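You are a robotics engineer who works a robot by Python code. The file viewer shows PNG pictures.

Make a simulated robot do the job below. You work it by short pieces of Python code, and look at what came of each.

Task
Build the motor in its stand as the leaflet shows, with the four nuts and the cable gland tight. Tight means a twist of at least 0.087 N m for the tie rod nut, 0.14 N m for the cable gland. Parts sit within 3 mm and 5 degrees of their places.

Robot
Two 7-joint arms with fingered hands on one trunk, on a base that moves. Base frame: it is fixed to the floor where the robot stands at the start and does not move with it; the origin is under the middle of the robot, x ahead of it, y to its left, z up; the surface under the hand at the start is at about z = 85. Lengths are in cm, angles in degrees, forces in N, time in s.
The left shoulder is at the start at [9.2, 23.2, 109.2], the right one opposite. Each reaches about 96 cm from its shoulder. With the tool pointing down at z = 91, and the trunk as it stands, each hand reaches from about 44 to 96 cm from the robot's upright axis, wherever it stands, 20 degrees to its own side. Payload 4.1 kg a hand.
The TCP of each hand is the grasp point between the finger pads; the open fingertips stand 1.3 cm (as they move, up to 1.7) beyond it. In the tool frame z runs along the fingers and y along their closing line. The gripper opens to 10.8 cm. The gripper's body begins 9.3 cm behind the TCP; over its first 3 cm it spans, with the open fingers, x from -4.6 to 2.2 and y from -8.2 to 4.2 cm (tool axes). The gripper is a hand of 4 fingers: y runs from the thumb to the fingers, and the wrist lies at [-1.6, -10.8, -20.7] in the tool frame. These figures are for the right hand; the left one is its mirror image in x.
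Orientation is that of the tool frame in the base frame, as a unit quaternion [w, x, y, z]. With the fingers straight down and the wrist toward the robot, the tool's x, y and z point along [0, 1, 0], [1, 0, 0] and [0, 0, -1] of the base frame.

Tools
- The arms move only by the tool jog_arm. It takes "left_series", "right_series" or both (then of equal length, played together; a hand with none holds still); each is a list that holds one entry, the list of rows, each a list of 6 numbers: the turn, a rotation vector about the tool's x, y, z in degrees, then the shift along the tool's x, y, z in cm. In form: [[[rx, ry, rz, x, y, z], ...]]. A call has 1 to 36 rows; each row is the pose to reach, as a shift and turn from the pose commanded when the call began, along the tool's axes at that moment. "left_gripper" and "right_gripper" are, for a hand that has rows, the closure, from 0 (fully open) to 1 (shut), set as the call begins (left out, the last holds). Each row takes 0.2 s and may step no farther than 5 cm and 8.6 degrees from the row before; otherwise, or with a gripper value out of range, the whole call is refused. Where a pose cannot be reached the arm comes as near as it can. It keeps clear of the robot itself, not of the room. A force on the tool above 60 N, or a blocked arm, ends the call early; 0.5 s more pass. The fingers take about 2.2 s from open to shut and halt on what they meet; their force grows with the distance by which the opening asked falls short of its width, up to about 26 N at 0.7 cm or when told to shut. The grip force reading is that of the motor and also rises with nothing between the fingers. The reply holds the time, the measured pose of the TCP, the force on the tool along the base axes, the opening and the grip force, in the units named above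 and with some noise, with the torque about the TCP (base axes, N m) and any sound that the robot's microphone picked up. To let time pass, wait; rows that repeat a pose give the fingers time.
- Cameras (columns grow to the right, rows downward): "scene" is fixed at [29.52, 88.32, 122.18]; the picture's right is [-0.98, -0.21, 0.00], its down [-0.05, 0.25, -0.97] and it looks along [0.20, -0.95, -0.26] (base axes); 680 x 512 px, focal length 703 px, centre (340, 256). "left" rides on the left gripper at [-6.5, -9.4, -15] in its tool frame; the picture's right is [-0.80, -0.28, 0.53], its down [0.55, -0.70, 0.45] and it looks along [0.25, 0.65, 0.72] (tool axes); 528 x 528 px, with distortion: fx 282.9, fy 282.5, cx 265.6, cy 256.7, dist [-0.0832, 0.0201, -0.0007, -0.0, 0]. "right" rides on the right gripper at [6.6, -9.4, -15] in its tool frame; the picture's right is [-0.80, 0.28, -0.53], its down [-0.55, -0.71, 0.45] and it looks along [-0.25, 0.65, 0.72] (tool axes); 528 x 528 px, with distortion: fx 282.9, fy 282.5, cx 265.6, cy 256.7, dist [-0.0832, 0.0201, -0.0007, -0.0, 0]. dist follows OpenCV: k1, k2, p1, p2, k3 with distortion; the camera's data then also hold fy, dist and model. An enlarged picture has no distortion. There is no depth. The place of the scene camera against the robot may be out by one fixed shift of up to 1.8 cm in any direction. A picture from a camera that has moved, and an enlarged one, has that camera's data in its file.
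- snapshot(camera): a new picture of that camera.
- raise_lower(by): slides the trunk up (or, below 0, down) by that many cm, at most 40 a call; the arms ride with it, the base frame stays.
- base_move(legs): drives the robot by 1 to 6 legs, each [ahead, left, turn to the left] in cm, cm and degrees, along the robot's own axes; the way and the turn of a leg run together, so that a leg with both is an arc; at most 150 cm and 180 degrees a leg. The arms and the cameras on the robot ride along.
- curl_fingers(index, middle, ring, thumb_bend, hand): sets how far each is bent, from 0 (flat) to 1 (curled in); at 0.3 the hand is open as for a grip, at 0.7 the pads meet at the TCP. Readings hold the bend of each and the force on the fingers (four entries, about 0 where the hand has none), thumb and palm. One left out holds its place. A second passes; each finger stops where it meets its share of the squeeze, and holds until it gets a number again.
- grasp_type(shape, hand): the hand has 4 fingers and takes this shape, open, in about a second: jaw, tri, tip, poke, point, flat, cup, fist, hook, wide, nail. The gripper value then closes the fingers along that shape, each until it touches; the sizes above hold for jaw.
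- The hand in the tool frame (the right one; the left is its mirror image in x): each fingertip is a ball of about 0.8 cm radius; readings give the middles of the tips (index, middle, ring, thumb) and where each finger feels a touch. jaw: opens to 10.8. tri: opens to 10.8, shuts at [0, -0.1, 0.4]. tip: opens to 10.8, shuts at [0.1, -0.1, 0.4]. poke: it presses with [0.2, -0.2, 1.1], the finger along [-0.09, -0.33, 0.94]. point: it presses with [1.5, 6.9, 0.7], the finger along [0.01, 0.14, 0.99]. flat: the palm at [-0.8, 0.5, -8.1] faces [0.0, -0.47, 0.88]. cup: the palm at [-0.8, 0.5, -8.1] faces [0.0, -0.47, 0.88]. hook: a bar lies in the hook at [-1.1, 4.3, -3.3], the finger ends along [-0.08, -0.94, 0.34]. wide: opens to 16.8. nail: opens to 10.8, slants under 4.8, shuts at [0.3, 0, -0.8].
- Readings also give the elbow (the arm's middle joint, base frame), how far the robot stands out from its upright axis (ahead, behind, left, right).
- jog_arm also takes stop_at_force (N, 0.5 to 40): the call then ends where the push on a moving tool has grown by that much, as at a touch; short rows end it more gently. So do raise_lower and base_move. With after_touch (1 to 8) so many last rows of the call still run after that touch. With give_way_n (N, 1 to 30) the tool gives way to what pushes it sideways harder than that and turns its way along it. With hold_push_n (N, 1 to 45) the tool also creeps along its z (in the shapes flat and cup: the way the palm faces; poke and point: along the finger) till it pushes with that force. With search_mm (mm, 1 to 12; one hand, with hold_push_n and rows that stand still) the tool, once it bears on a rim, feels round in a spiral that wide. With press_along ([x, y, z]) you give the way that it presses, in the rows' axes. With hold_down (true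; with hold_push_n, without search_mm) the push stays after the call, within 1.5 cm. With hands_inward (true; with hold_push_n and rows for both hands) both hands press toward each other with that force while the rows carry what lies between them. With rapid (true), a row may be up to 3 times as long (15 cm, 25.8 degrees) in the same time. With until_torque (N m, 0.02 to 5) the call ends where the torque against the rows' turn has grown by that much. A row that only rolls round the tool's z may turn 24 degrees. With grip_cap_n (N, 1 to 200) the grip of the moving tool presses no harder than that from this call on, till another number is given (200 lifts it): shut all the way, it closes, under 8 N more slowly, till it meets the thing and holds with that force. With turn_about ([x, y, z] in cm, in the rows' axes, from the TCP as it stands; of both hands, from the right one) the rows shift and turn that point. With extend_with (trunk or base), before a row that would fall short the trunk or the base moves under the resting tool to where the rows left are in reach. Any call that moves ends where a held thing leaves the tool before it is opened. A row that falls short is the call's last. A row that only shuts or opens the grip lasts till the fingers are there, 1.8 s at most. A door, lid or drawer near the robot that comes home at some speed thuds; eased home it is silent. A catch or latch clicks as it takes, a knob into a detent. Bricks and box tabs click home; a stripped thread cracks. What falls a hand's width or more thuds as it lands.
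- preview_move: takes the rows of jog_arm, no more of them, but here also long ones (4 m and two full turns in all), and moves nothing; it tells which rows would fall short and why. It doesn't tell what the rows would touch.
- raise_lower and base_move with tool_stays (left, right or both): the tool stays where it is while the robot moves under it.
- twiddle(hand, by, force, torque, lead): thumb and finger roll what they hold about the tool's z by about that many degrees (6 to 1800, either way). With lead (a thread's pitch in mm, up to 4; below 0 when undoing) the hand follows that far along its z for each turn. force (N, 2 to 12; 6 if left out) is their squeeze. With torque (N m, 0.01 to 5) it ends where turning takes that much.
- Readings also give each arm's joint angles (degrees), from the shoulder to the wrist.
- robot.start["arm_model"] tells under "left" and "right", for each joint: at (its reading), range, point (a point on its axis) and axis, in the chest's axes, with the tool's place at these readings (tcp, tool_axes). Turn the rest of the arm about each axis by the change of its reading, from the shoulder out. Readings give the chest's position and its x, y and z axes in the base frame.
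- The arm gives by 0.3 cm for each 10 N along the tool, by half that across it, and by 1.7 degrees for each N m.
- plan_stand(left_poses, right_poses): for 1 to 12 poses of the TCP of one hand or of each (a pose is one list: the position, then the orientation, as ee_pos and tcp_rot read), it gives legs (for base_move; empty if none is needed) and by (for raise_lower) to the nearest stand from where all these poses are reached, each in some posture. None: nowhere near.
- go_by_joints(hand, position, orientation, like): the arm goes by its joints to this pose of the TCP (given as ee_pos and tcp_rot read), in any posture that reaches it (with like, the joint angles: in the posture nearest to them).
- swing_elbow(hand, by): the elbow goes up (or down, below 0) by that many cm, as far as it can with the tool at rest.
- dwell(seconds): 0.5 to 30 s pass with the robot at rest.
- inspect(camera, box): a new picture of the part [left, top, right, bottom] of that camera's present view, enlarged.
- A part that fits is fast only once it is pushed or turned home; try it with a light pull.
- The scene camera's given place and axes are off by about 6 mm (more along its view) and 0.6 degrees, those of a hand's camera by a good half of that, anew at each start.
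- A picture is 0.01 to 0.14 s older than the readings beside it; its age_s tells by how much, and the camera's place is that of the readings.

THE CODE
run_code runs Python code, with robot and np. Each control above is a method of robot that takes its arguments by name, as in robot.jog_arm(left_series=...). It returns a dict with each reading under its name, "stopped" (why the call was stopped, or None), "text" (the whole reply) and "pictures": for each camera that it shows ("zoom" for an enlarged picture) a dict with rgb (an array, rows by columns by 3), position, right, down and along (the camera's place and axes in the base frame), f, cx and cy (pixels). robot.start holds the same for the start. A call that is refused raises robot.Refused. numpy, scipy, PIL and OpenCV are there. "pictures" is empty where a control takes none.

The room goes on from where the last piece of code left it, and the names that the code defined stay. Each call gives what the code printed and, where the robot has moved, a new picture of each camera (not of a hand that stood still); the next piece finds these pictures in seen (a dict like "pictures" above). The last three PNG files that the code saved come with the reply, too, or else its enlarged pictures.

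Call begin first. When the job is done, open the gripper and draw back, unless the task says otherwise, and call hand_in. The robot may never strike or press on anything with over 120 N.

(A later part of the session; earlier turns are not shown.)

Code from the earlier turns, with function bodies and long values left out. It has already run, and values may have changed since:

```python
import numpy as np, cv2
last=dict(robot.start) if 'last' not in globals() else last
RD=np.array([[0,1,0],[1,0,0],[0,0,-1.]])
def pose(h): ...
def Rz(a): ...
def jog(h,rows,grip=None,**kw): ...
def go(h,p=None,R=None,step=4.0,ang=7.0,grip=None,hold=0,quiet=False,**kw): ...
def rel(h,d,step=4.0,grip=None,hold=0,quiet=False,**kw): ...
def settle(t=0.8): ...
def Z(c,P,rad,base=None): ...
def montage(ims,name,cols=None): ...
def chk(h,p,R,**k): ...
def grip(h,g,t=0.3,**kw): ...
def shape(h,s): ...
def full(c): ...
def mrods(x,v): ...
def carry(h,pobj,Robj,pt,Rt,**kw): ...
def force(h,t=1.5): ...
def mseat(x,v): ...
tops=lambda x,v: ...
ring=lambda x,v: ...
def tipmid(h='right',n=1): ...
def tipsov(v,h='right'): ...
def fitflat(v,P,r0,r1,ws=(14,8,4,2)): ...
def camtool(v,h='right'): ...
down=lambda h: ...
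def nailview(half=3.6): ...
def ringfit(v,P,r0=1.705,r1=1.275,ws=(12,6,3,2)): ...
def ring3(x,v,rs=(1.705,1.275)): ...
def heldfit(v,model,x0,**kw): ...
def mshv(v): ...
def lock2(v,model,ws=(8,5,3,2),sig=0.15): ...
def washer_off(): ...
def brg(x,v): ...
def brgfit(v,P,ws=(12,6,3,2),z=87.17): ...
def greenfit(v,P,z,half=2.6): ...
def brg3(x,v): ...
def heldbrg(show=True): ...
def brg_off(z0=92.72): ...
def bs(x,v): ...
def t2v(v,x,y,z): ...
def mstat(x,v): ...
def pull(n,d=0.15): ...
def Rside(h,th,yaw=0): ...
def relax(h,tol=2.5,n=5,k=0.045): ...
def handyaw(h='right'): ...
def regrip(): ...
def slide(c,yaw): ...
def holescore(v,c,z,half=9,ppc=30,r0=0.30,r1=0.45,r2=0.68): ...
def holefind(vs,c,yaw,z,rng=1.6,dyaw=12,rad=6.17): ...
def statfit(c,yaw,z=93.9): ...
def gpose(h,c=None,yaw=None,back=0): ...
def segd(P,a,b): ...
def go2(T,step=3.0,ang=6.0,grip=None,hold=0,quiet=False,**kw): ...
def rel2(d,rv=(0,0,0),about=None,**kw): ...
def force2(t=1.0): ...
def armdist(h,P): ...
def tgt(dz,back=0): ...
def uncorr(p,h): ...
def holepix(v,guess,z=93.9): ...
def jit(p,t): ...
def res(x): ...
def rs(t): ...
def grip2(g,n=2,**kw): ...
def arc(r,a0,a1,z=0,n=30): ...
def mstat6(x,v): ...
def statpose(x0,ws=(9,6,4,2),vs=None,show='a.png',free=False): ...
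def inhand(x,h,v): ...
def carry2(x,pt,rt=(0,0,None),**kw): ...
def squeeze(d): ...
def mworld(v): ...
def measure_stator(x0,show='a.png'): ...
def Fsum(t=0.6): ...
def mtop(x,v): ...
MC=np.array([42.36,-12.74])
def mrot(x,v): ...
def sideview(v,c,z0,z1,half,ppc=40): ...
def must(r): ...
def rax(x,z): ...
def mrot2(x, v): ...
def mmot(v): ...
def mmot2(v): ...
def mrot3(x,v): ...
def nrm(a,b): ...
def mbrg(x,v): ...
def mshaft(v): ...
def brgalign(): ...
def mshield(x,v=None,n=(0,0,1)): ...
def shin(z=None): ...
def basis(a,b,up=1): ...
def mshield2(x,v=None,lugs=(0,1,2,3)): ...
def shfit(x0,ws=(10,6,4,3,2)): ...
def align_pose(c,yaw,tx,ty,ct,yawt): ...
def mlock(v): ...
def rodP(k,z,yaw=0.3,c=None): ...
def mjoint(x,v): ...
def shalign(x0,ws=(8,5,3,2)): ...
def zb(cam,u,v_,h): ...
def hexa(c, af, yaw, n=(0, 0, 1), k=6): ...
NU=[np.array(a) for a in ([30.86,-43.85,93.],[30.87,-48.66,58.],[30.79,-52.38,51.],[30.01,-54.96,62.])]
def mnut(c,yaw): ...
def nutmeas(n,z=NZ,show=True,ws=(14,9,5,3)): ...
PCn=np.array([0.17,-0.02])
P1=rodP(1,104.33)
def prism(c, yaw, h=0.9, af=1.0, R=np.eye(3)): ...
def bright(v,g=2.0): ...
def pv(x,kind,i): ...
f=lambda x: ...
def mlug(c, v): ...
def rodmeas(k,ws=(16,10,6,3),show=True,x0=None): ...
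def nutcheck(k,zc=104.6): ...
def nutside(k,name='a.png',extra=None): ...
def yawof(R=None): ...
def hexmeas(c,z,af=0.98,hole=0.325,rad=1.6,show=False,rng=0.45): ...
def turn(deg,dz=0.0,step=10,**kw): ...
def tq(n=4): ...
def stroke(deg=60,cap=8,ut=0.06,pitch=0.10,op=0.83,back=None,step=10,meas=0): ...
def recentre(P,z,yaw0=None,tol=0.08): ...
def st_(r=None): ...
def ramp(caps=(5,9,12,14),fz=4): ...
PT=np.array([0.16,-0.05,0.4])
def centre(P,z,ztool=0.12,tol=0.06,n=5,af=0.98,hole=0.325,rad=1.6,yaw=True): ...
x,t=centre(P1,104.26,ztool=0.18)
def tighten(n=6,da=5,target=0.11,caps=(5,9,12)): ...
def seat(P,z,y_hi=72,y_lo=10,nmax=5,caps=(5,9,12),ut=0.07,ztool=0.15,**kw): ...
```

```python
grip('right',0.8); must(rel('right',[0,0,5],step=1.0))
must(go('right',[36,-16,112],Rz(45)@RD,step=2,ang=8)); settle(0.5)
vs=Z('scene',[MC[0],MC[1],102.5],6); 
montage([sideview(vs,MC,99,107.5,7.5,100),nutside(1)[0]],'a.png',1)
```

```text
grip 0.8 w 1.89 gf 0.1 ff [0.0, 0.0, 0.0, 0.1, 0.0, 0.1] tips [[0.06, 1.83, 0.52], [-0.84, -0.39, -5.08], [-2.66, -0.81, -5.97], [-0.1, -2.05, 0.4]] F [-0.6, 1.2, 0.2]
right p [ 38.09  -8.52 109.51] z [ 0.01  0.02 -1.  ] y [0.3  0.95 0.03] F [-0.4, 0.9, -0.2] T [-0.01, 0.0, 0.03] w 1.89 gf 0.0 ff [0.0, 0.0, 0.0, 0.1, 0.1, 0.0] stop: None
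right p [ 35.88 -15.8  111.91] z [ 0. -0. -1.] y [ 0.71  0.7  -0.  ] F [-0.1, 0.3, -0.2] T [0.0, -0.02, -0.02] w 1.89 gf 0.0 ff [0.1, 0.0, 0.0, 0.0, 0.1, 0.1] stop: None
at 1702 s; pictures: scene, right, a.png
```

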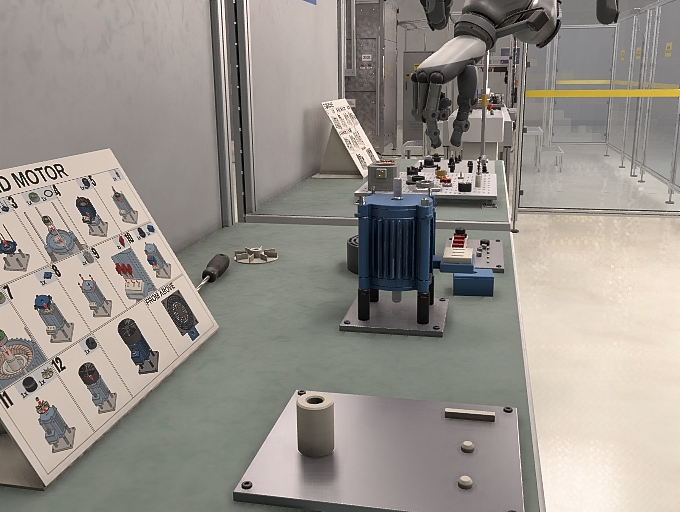

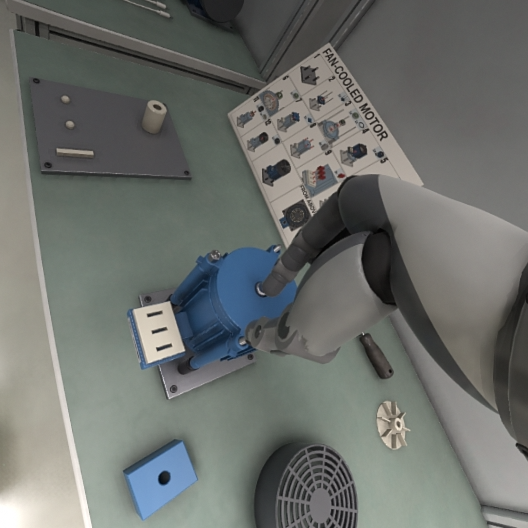

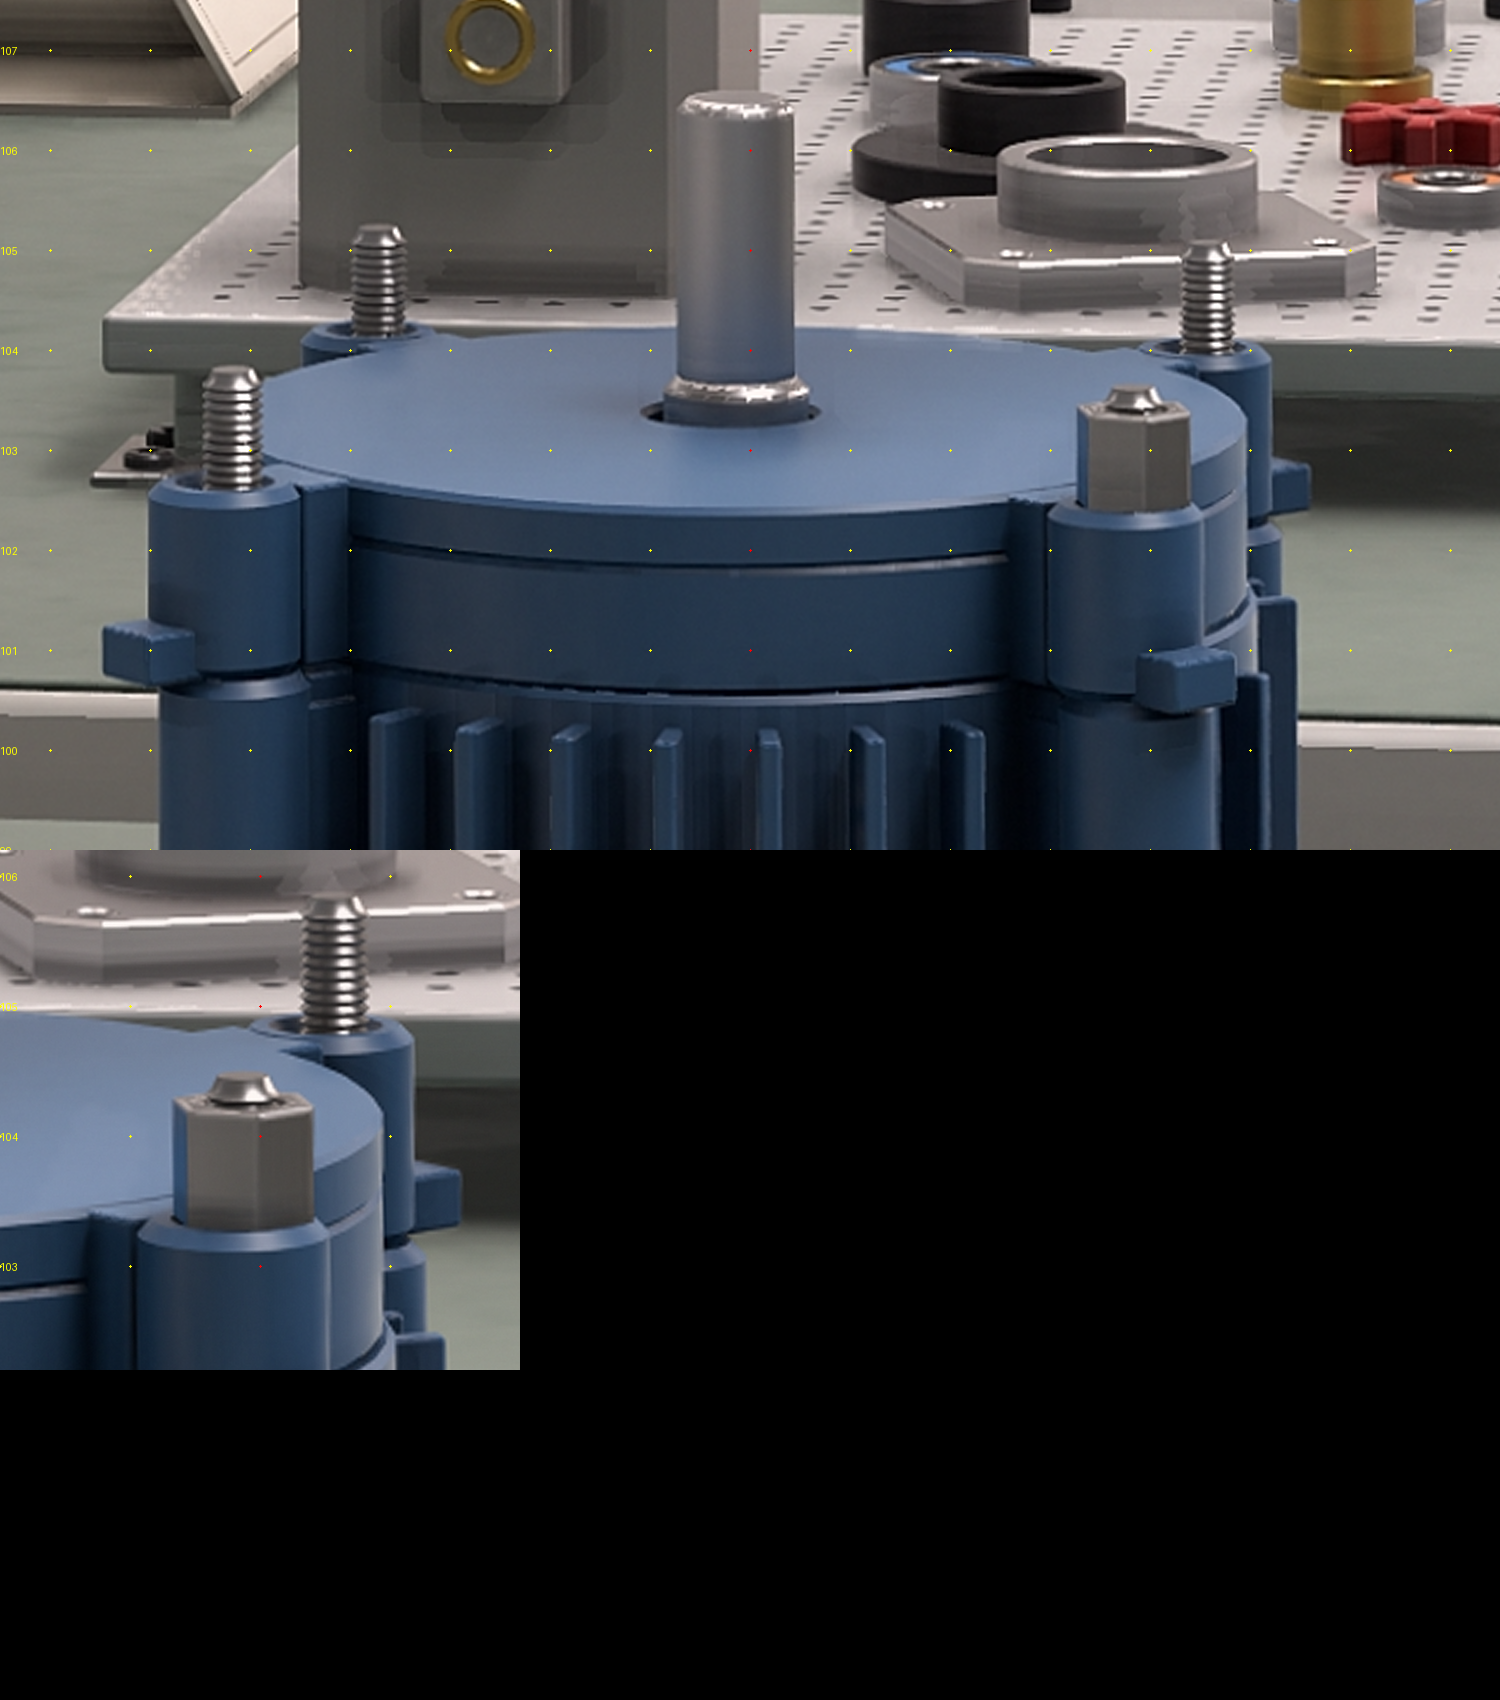

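```python
def nutover(n,yaw):
    Rn=Rz(yaw)@RD; print(chk('right',[n[0],n[1],86.2],Rn))
    p,R=pose('right'); must(go('right',[p[0],p[1],max(p[2],111)],R,step=3))
    must(go('right',[31,-40,110],Rz(yaw/2)@RD,step=4,ang=8)); shape('right','nail'); grip('right',0.81)
    must(go('right',[n[0],n[1],96],Rn,step=3,ang=8)); must(go('right',[n[0],n[1],88.2],Rn,step=2)); settle(0.5)
    nutcentre(n,yaw)
def nutcentre(n,yaw):
    x=[n[0],n[1],yaw]
    for zt in (87.6,87.0,86.75):
        x,t,Rc=hexmeas(x,86.97); d=Rc@np.r_[t[:2]-PCn,0]; p=pose('right')[0]
        dy=((x[2]-yawof(Rc)+30)%60)-30
        if abs(dy)>4: turn(-dy,0)
        r=rel('right',[d[0]*0.9,d[1]*0.9,zt-p[2]],step=0.3,stop_at_force=2,quiet=True); settle(0.5)
        if r['stopped']: print(r['stopped']); break
    x,t,Rc=hexmeas(x,86.97); montage([hexmeas.im],'n.png')
PCn=np.array([0.2,-0.02])
nutover(NU[1],118)
```

```text
chk [ 30.87 -48.66  86.2 ] q [ 63.  59. -83.  86. 125. -63. -95.] e0.00 m39 minz 85.0 elbow [ 11. -70. 125.]
True
right p [ 35.85 -15.92 111.84] z [ 0. -0. -1.] y [ 0.71  0.7  -0.  ] F [0.5, 0.1, -0.1] T [0.0, 0.01, 0.01] w 1.89 gf 0.2 ff [0.0, 0.0, 0.1, 0.1, 0.1, 0.1] stop: None
right p [ 31.22 -40.   109.8 ] z [-0.  0. -1.] y [ 0.52  0.86 -0.  ] F [-0.4, 0.3, -1.1] T [0.02, 0.01, -0.03] w 1.89 gf 0.1 ff [0.0, 0.0, 0.0, 0.0, 0.1, 0.0] stop: None
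grip 0.81 w 2.11 gf 0.0 ff [0.1, 0.0, 0.0, 0.0, 0.0, 0.0] tips [[0.21, 1.78, -0.74], [-0.84, -0.39, -5.08], [-2.7, -0.78, -5.95], [0.05, -1.92, -0.88]] F [0.2, -0.4, 0.3]
right p [ 30.88 -48.65  96.1 ] z [ 0.    0.01 -1.  ] y [-0.47  0.88  0.01] F [1.0, 0.0, -0.5] T [0.01, 0.0, 0.0] w 2.12 gf 0.1 ff [0.0, 0.1, 0.0, 0.0, 0.0, 0.0] stop: None
right p [ 31.08 -48.82  88.26] z [ 0.   -0.01 -1.  ] y [-0.47  0.88 -0.01] F [-0.3, -0.5, 0.2] T [0.02, -0.03, -0.01] w 2.12 gf 0.0 ff [0.0, 0.0, 0.1, 0.1, 0.1, 0.0] stop: None
hex [ 30.66 -48.62  54.  ] score 5.39 in tool [0.1  0.2  1.23] yaw 117.8
hex [ 30.8  -48.51  54.  ] score 4.62 in tool [ 0.13 -0.15  0.55] yaw 117.7
hex [ 30.81 -48.56  56.  ] score 5.52 in tool [ 0.21 -0.23 -0.14] yaw 117.7
hex [ 30.74 -48.6   56.  ] score 6.20 in tool [ 0.21  0.06 -0.11] yaw 117.8
at 1718 s; pictures: scene, right, n.png
```

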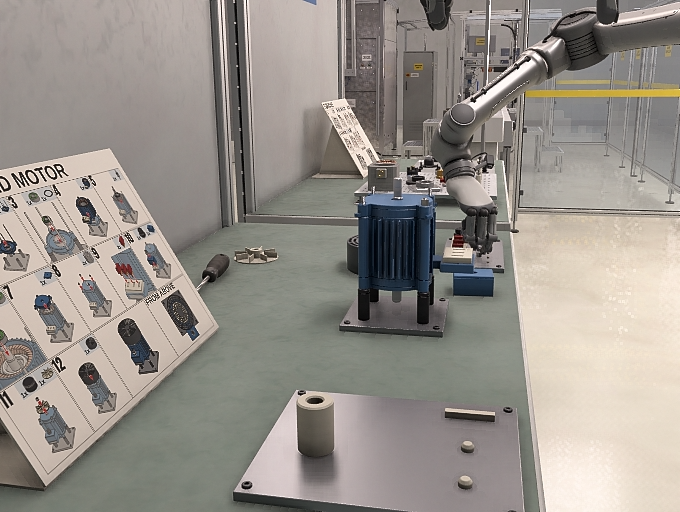

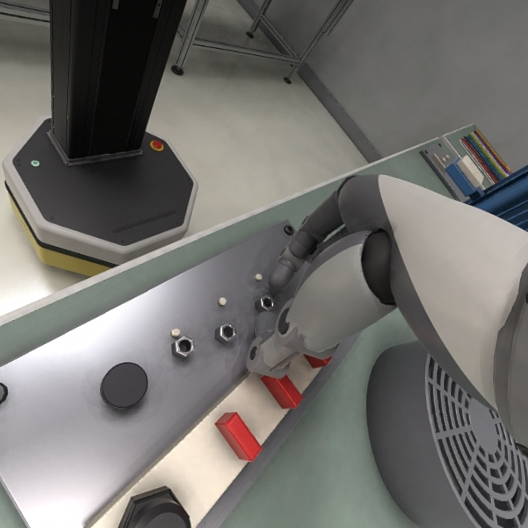

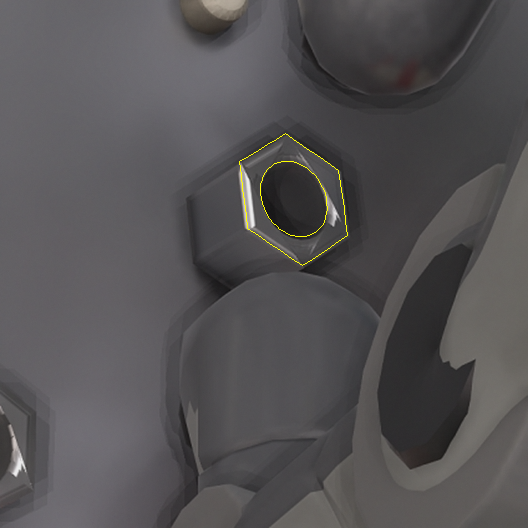

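```python
def nutpick():
    r=jog('right',[[0]*6]*10,hold_push_n=4); print(r['stopped'],r['right_wrist_force'],r['right_finger forces'],st_())
    if max(r['right_finger forces'][1:3])>0.6: raise RuntimeError('curled finger touches')
    r=jog('right',[[0]*6]*8,grip=1.0,grip_cap_n=4,hold_push_n=4); print(r['stopped'],r['right_wrist_force'],st_())
    must(rel('right',[0,0,3.2],step=0.8,quiet=True)); print(st_())
    if last['right_gripper_width']<0.3: raise RuntimeError('no nut')
def nutcarry(k):
    P=rodP(k,104.33)+[0.1,0,0]; p,R=pose('right')
    must(go('right',[p[0]+1,p[1]+3,109],R,step=4,quiet=True))
    must(go('right',[P[0],P[1]-0.12,109],RD,step=4,ang=8,quiet=True)); must(go('right',[P[0],P[1]-0.12,105.3],RD,step=1.0)); settle(0.5); print(st_())
nutpick(); nutcarry(3)
MC=np.array([42.46,-12.74]) if len(MC)==2 else np.r_[42.46,-12.74,MC[2:]]
d=nutcheck(3)
```

```text
None [-2.4, 0.7, 3.9] [3.4, 0.0, 0.1, 0.1, 0.6, 0.0] z 86.10 yaw 117.8 w 1.93 ff [3.4, 0.6] touch [[0.58, 1.49, 0.13], [-1.11, -4.53, -1.69]] tips [[0.26, 1.81, -0.84], [0.03, -1.83, -0.84]]
None [0.0, 0.2, 3.0] z 86.06 yaw 117.8 w 0.69 ff [7.8, 5.0] touch [[0.4, 0.78, -0.51], [0.24, -0.39, -0.87]] tips [[0.31, 1.18, -0.79], [0.19, -1.02, -0.89]]
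z 89.20 yaw 117.8 w 0.59 ff [3.9, 4.0] touch [[0.29, 0.6, -0.79], [0.26, -0.46, -0.8]] tips [[0.15, 1.17, -0.68], [0.19, -1.02, -0.89]]
right p [ 46.76 -17.09 105.51] z [ 0. -0. -1.] y [1. 0. 0.] F [-1.0, -0.2, 0.3] T [0.05, -0.01, -0.01] w 0.54 gf 4.1 ff [4.2, 0.1, 0.1, 0.0, 4.1, 0.0] stop: None
z 105.50 yaw 0.0 w 0.45 ff [3.9, 3.9] touch [[0.28, 0.53, -0.7], [0.23, -0.45, -0.8]] tips [[0.33, 1.17, -0.8], [0.21, -1.06, -0.93]]
rod [ 46.93 -17.27] nut bottom [ 46.79 -17.19 105.3 ] nut-rod [-0.14  0.08] tool z [ 0. -0. -1.]
at 1732 s; pictures: scene, right, a.png
```

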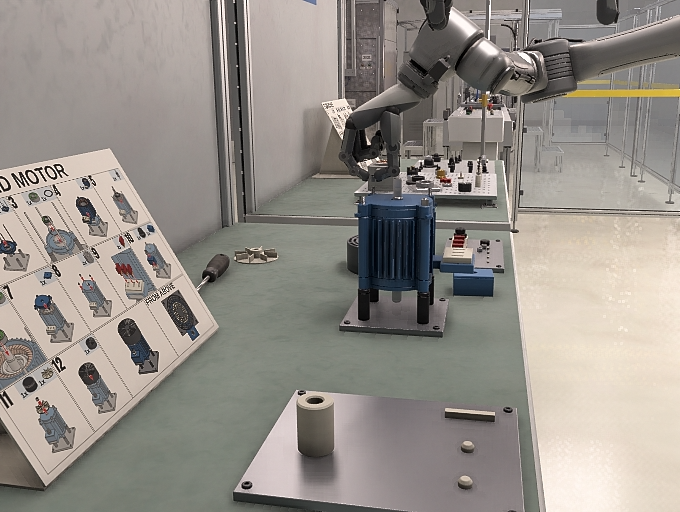

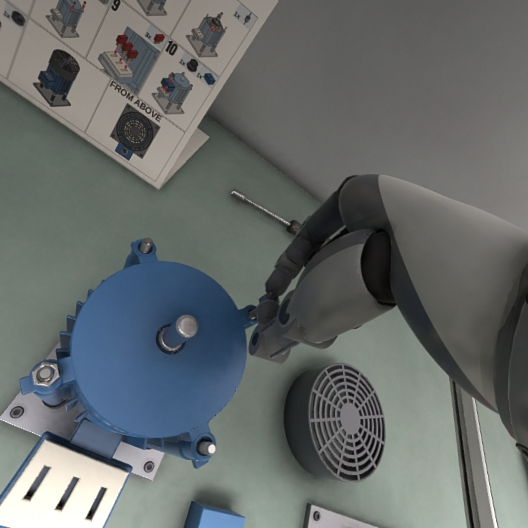

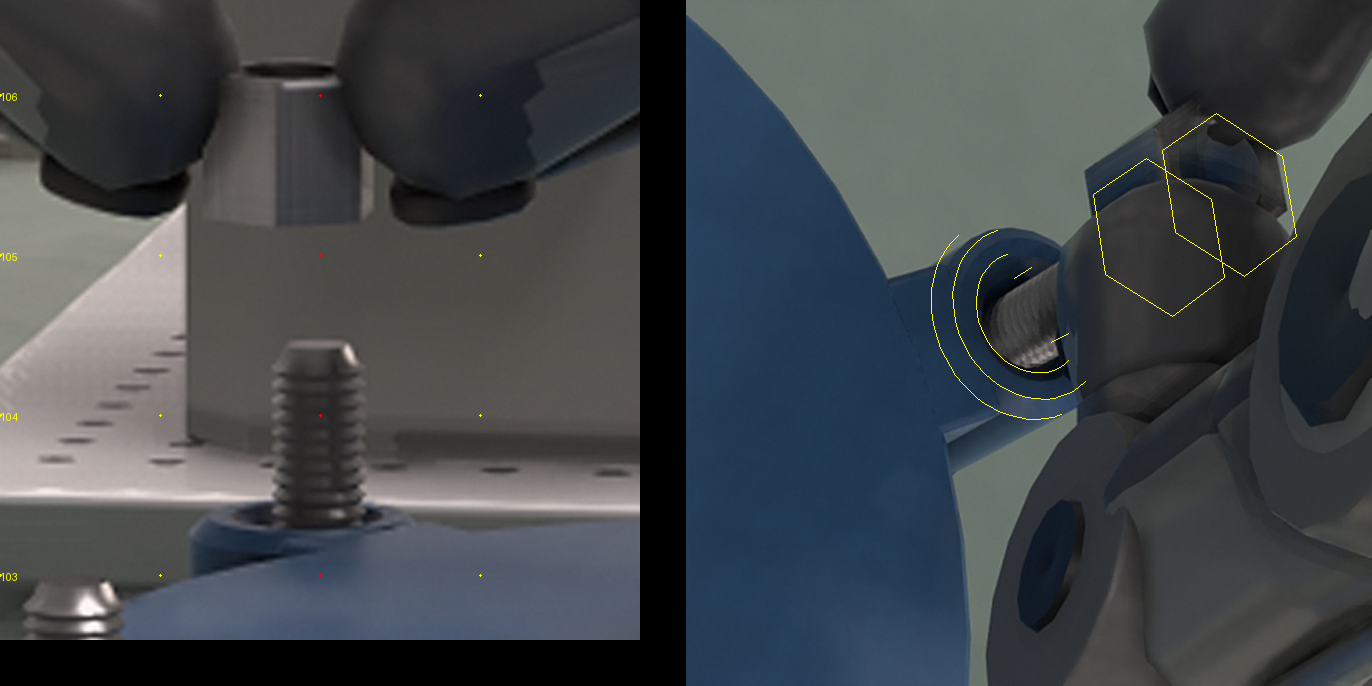

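```python
NT=np.array([0.22,0.11,-0.72])
must(rel('right',[-0.22,-0.15,-0.45],step=0.2,stop_at_force=2)); settle(0.5); print(st_())
def nutcheck2(k,zc=104.6):
    P=rodP(k,104.33); vs=Z('scene',[P[0],P[1],zc],2.0)
    vr=Z('right',[P[0],P[1],104.3],1.8); pc,Rc=camtool(vr)
    # view rectified on the upright plane through the rod, square to the hand camera's bearing
    w=dict(vr); w['rgb']=bright(vr)['rgb']
    montage([sideview(vs,P,zc-2,zc+2,2.0,160),sideview(w,P,zc-2.5,zc+2.5,1.5,150)],'a.png')
nutcheck2(3)
```

```text
right p [ 46.52 -17.34 105.04] z [ 0. -0. -1.] y [1. 0. 0.] F [-0.4, 0.2, 0.5] T [0.01, 0.0, 0.02] w 0.55 gf 4.1 ff [4.0, 0.1, 0.0, 0.0, 4.0, 0.0] stop: None
z 105.05 yaw 0.0 w 0.48 ff [4.1, 4.3] touch [[0.27, 0.56, -0.81], [0.16, -0.43, -0.79]] tips [[0.33, 1.17, -0.8], [0.29, -0.98, -0.76]]
at 1734 s; pictures: scene, right, a.png
```

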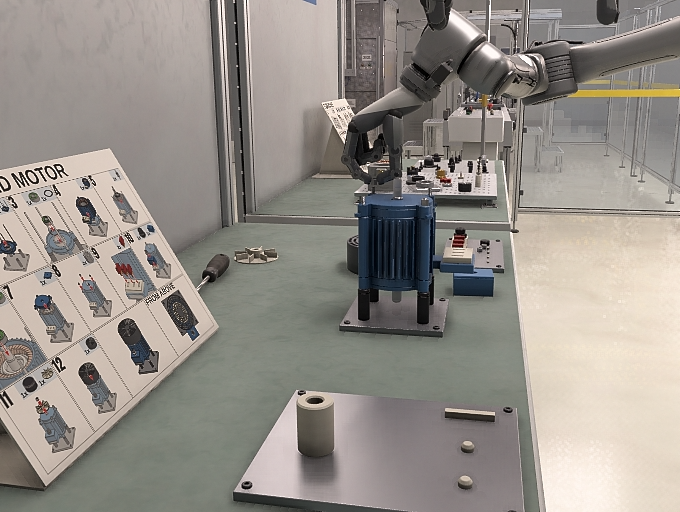

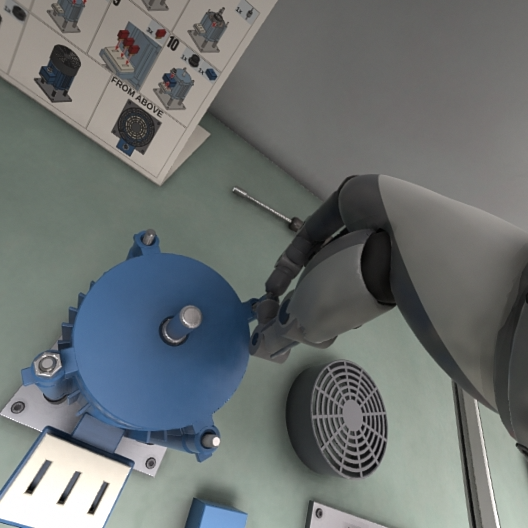

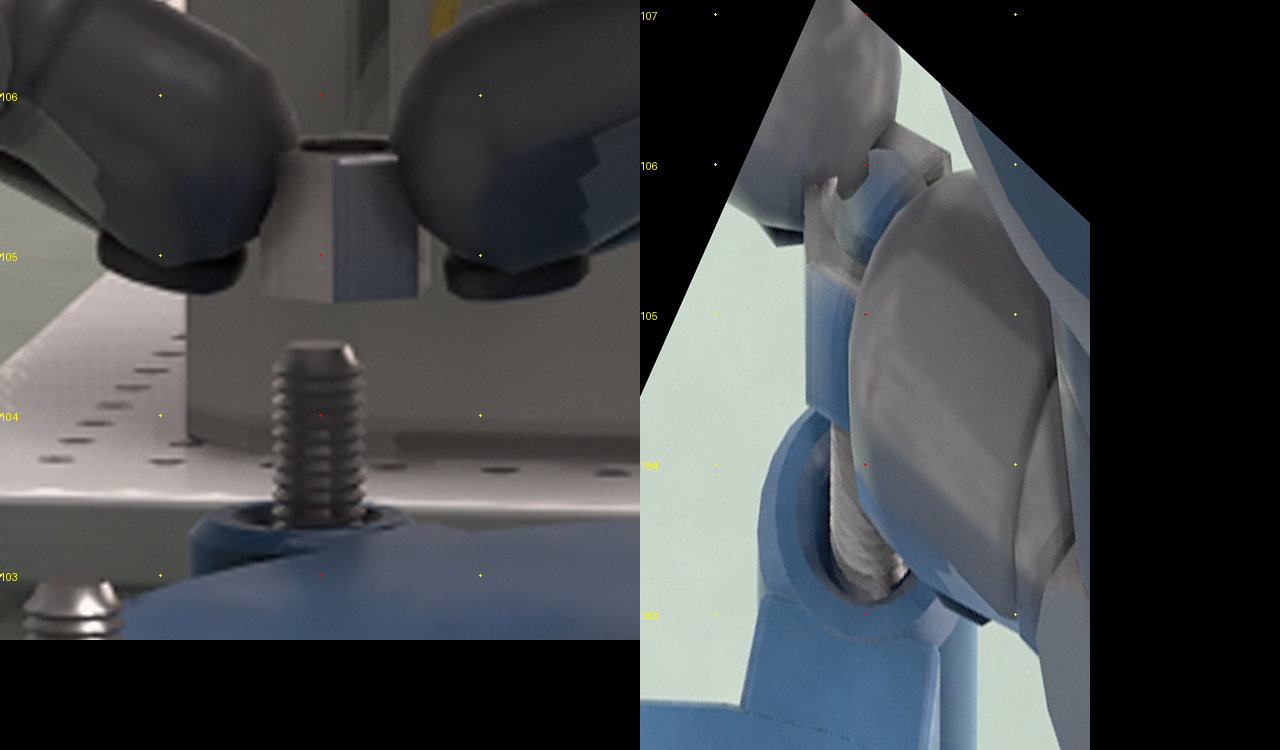

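```python
r=rel('right',[0.08,-0.03,-0.1],step=0.1,stop_at_force=2); settle(0.5)
nutcheck2(3)
```

```text
right p [ 46.64 -17.39 104.89] z [ 0. -0. -1.] y [1. 0. 0.] F [0.3, 0.6, 0.1] T [-0.01, 0.02, 0.0] w 0.52 gf 3.7 ff [4.2, 0.0, 0.0, 0.0, 4.2, 0.0] stop: None
at 1735 s; pictures: scene, a.png
```

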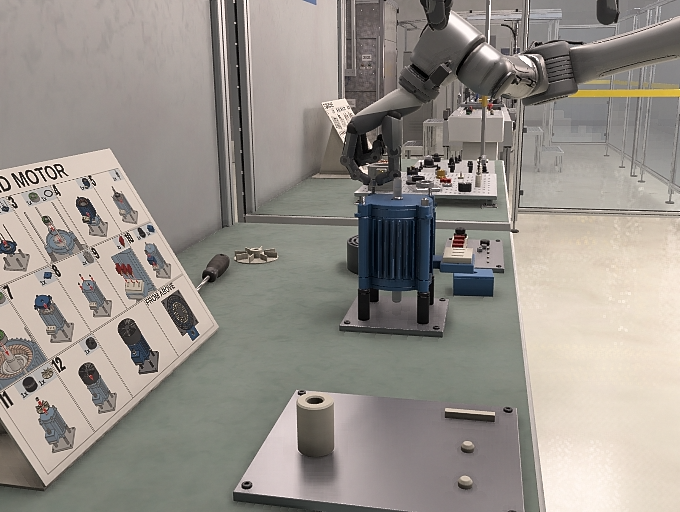

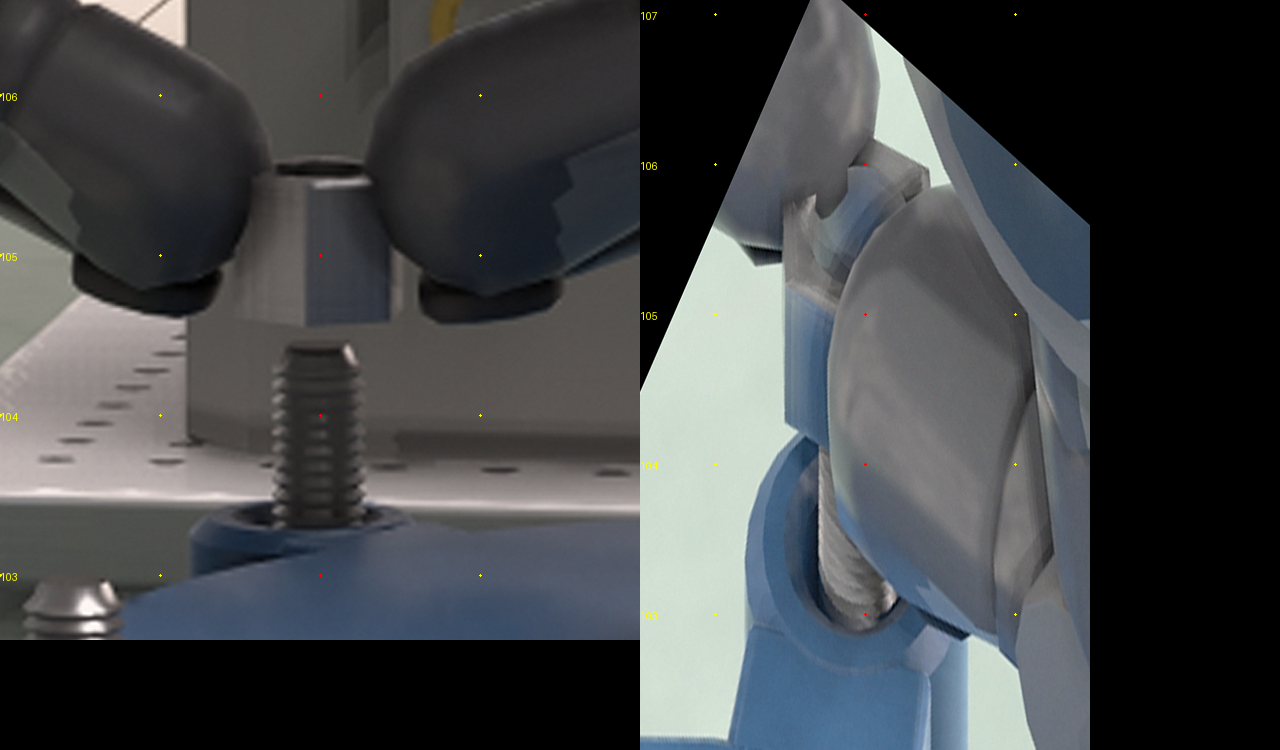

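```python
r=rel('right',[0,0,-1.0],step=0.1,stop_at_force=2.2); settle(0.5); print(st_())
nutcheck2(3)
```

```text
right p [ 46.78 -17.3  103.95] z [ 0. -0. -1.] y [1. 0. 0.] F [1.1, -0.6, 1.0] T [0.04, 0.01, -0.02] w 0.45 gf 3.9 ff [5.4, 0.0, 0.0, 0.0, 3.5, 0.1] stop: stopped in row 10 (right hand): the force on the tool changed by as much as was asked; the commanded pose now lies on the row's line, as far along as the tool got
z 103.96 yaw 0.0 w 0.42 ff [5.5, 3.6] touch [[0.16, 0.76, -0.66], [0.22, -0.34, -0.84]] tips [[0.27, 1.17, -0.78], [0.27, -1.08, -0.78]]
at 1738 s; pictures: scene, right, a.png
```

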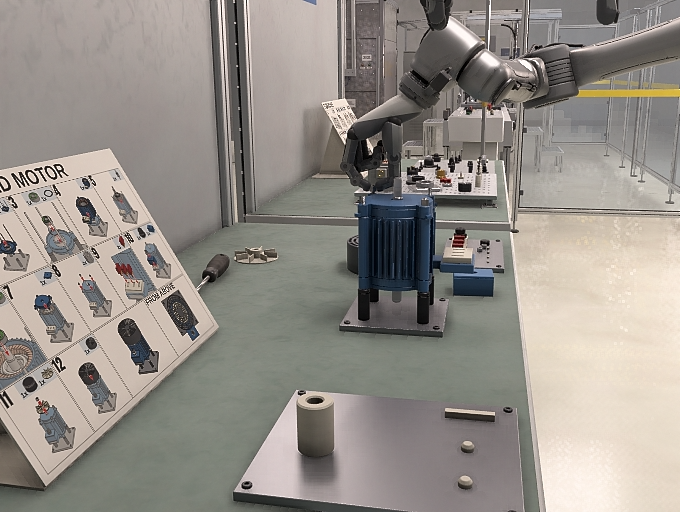

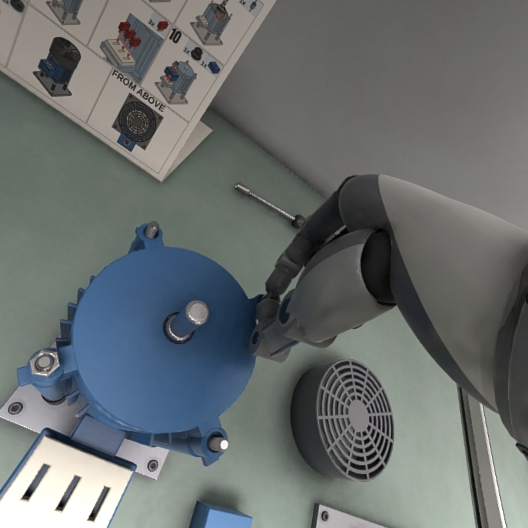

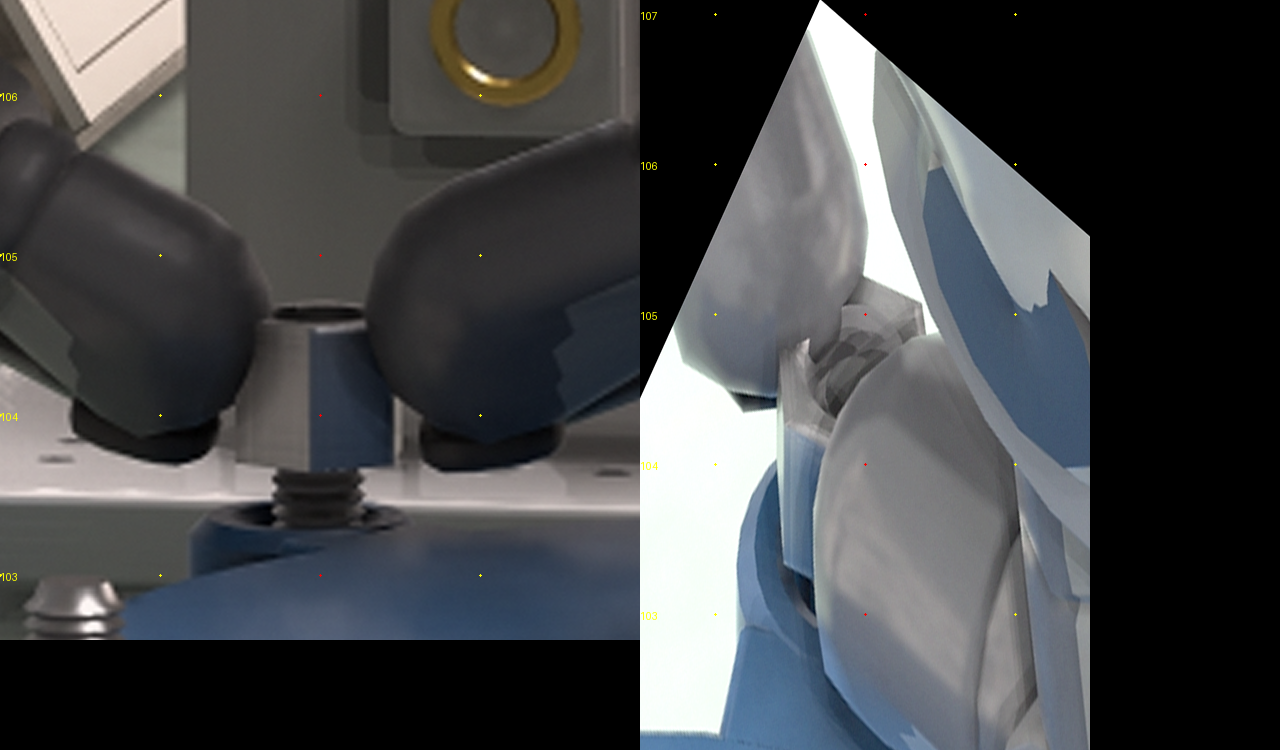

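```python
jog('right',[[0]*6]*3,grip=0.82); must(rel('right',[0,0,6],step=1.2))
nutover(NU[2],111)
```

```text
right p [ 46.56 -17.36 110.04] z [ 0. -0. -1.] y [1. 0. 0.] F [-0.2, -0.3, 0.0] T [0.0, 0.03, -0.01] w 1.92 gf 0.1 ff [0.0, 0.0, 0.1, 0.0, 0.0, 0.0] stop: None
chk [ 30.79 -52.38  86.2 ] q [ 45.  59. -55.  87. 110. -74. -87.] e0.00 m41 minz 85.0 elbow [  5. -72. 118.]
True
right p [ 46.63 -17.21 111.09] z [ 0. -0. -1.] y [1. 0. 0.] F [-0.5, 0.0, 0.6] T [0.0, 0.01, 0.04] w 1.92 gf 0.2 ff [0.0, 0.0, 0.0, 0.0, 0.1, 0.0] stop: None
right p [ 30.79 -40.36 110.05] z [-0.  0. -1.] y [0.56 0.83 0.  ] F [-0.3, 0.1, 0.4] T [-0.02, 0.01, 0.02] w 1.92 gf 0.0 ff [0.0, 0.0, 0.0, 0.0, 0.1, 0.1] stop: None
grip 0.81 w 2.1 gf 0.1 ff [0.1, 0.0, 0.1, 0.1, 0.0, 0.0] tips [[0.21, 1.85, -0.74], [-0.95, -0.41, -5.11], [-2.69, -0.74, -5.82], [0.1, -1.91, -0.92]] F [-0.6, -0.6, 1.1]
right p [ 31.07 -52.43  95.68] z [ 0.  0. -1.] y [-0.36  0.93  0.  ] F [1.2, 0.0, 1.1] T [0.03, 0.01, 0.01] w 2.1 gf 0.1 ff [0.0, 0.0, 0.0, 0.0, 0.0, 0.1] stop: None
right p [ 30.91 -52.28  88.36] z [-0. -0. -1.] y [-0.36  0.93  0.  ] F [-0.3, 0.5, -0.2] T [-0.01, 0.0, -0.03] w 2.1 gf 0.1 ff [0.0, 0.0, 0.0, 0.0, 0.0, 0.1] stop: None
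hex [ 30.72 -52.22  46.  ] score 4.32 in tool [ 0.09 -0.09  1.41] yaw 110.9
hex [ 30.79 -52.19  48.  ] score 5.29 in tool [0.14 0.05 0.57] yaw 106.4
hex [ 30.72 -52.14  48.  ] score 6.08 in tool [0.27 0.02 0.03] yaw 106.5
hex [ 30.7  -52.13  50.  ] score 6.18 in tool [ 0.26  0.02 -0.26] yaw 106.5
at 1756 s; pictures: scene, right, n.png
```

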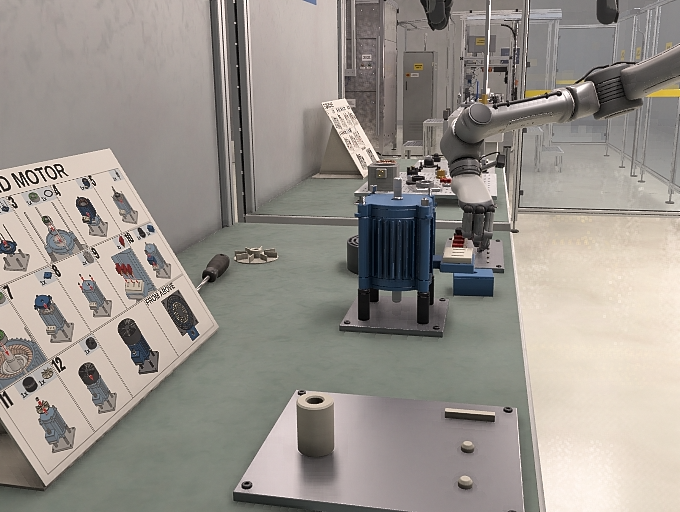

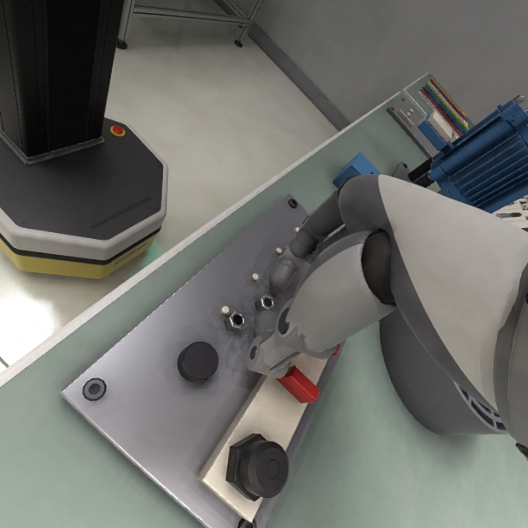

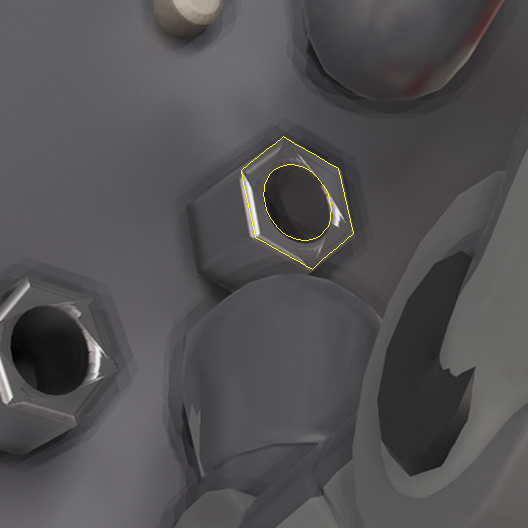

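```python
def nutcarry(k):
    P=rodP(k,104.33)+[-0.1,-0.22,0]; p,R=pose('right')
    must(go('right',[p[0]+1,p[1]+3,110],R,step=4,quiet=True))
    must(go('right',[P[0],P[1],110],RD,step=4,ang=8,quiet=True)); must(go('right',[P[0],P[1],105.3],RD,step=1.0)); settle(0.5); print(st_())
nutpick(); nutcarry(0); nutcheck2(0)
```

```text
None [-1.3, -0.1, 5.7] [6.0, 0.1, 0.0, 0.1, 0.0, 0.0] z 86.11 yaw 106.4 w 1.96 ff [6.0, 0.0] touch [[0.5, 1.47, 0.13], None] tips [[0.25, 1.78, -0.63], [0.1, -1.77, -0.86]]
None [-0.3, 2.2, 4.5] z 86.05 yaw 106.4 w 0.69 ff [7.2, 3.6] touch [[0.49, 0.74, -0.4], [0.23, -0.4, -0.87]] tips [[0.26, 1.09, -0.84], [0.21, -1.09, -0.85]]
z 89.17 yaw 106.4 w 0.61 ff [3.3, 3.5] touch [[0.39, 0.61, -0.8], [0.13, -0.38, -0.78]] tips [[0.27, 1.06, -0.68], [0.21, -1.09, -0.85]]
right p [ 46.8   -8.49 105.24] z [ 0.  0. -1.] y [1. 0. 0.] F [0.9, -0.1, 0.6] T [-0.01, 0.02, -0.02] w 0.64 gf 4.5 ff [3.3, 0.0, 0.1, 0.0, 3.3, 0.0] stop: None
z 105.36 yaw 0.0 w 0.67 ff [3.2, 3.3] touch [[0.19, 0.62, -0.79], [0.22, -0.42, -0.8]] tips [[0.32, 1.09, -0.84], [0.2, -1.08, -0.88]]
at 1770 s; pictures: scene, right, a.png
```

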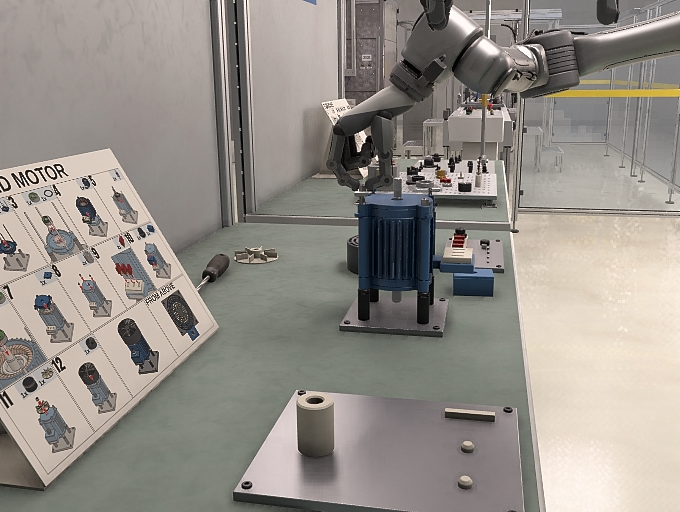

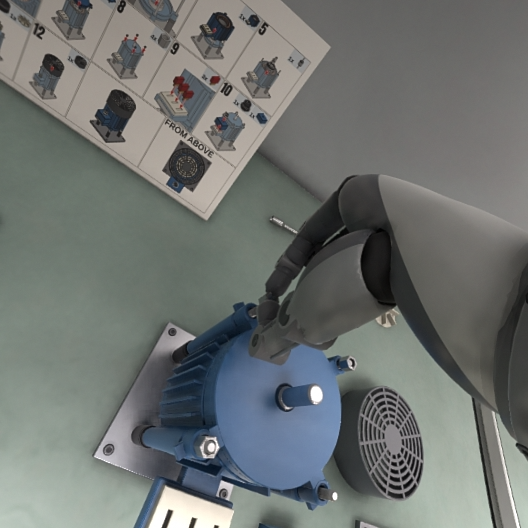

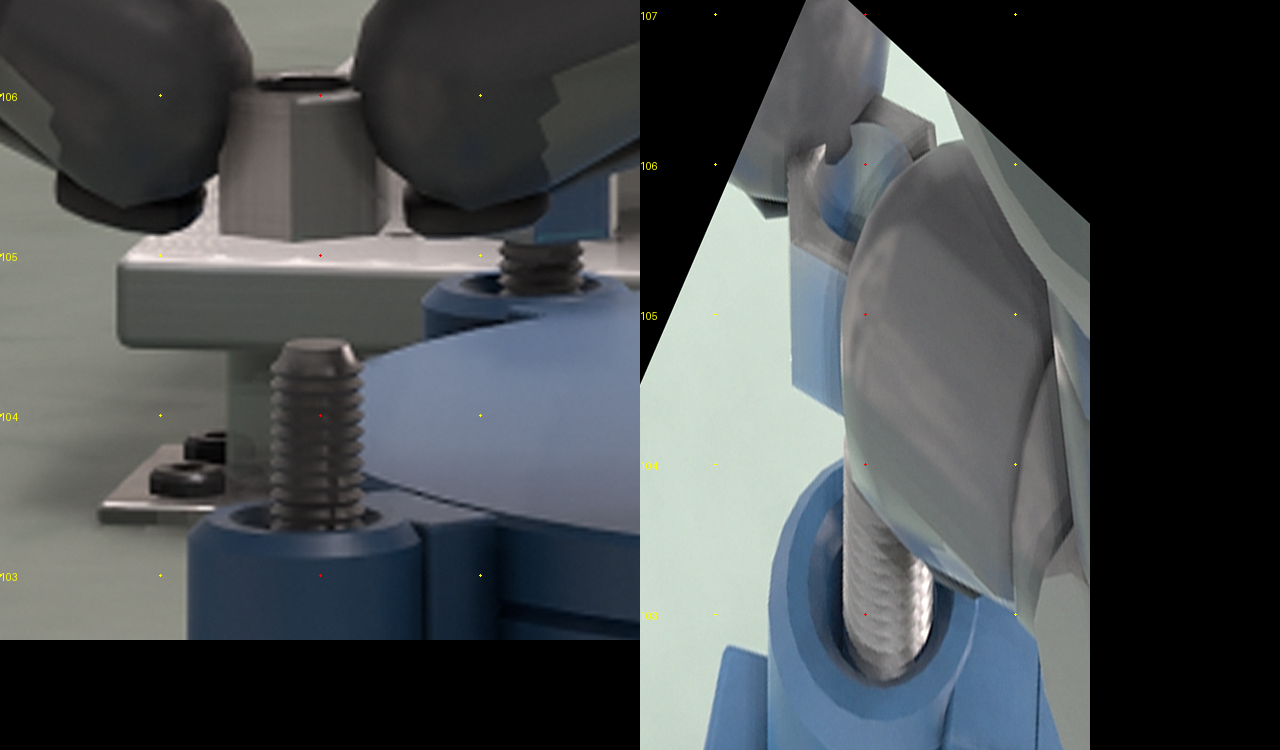

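```python
r=rel('right',[-0.08,-0.10,-0.45],step=0.15,stop_at_force=2); settle(0.5); nutcheck2(0)
```

```text
right p [ 46.93  -8.65 104.91] z [ 0.  0. -1.] y [1. 0. 0.] F [-1.0, 0.6, -0.8] T [0.01, 0.01, -0.03] w 0.64 gf 4.0 ff [3.1, 0.0, 0.0, 0.0, 3.1, 0.1] stop: None
at 1772 s; pictures: scene, right, a.png
```

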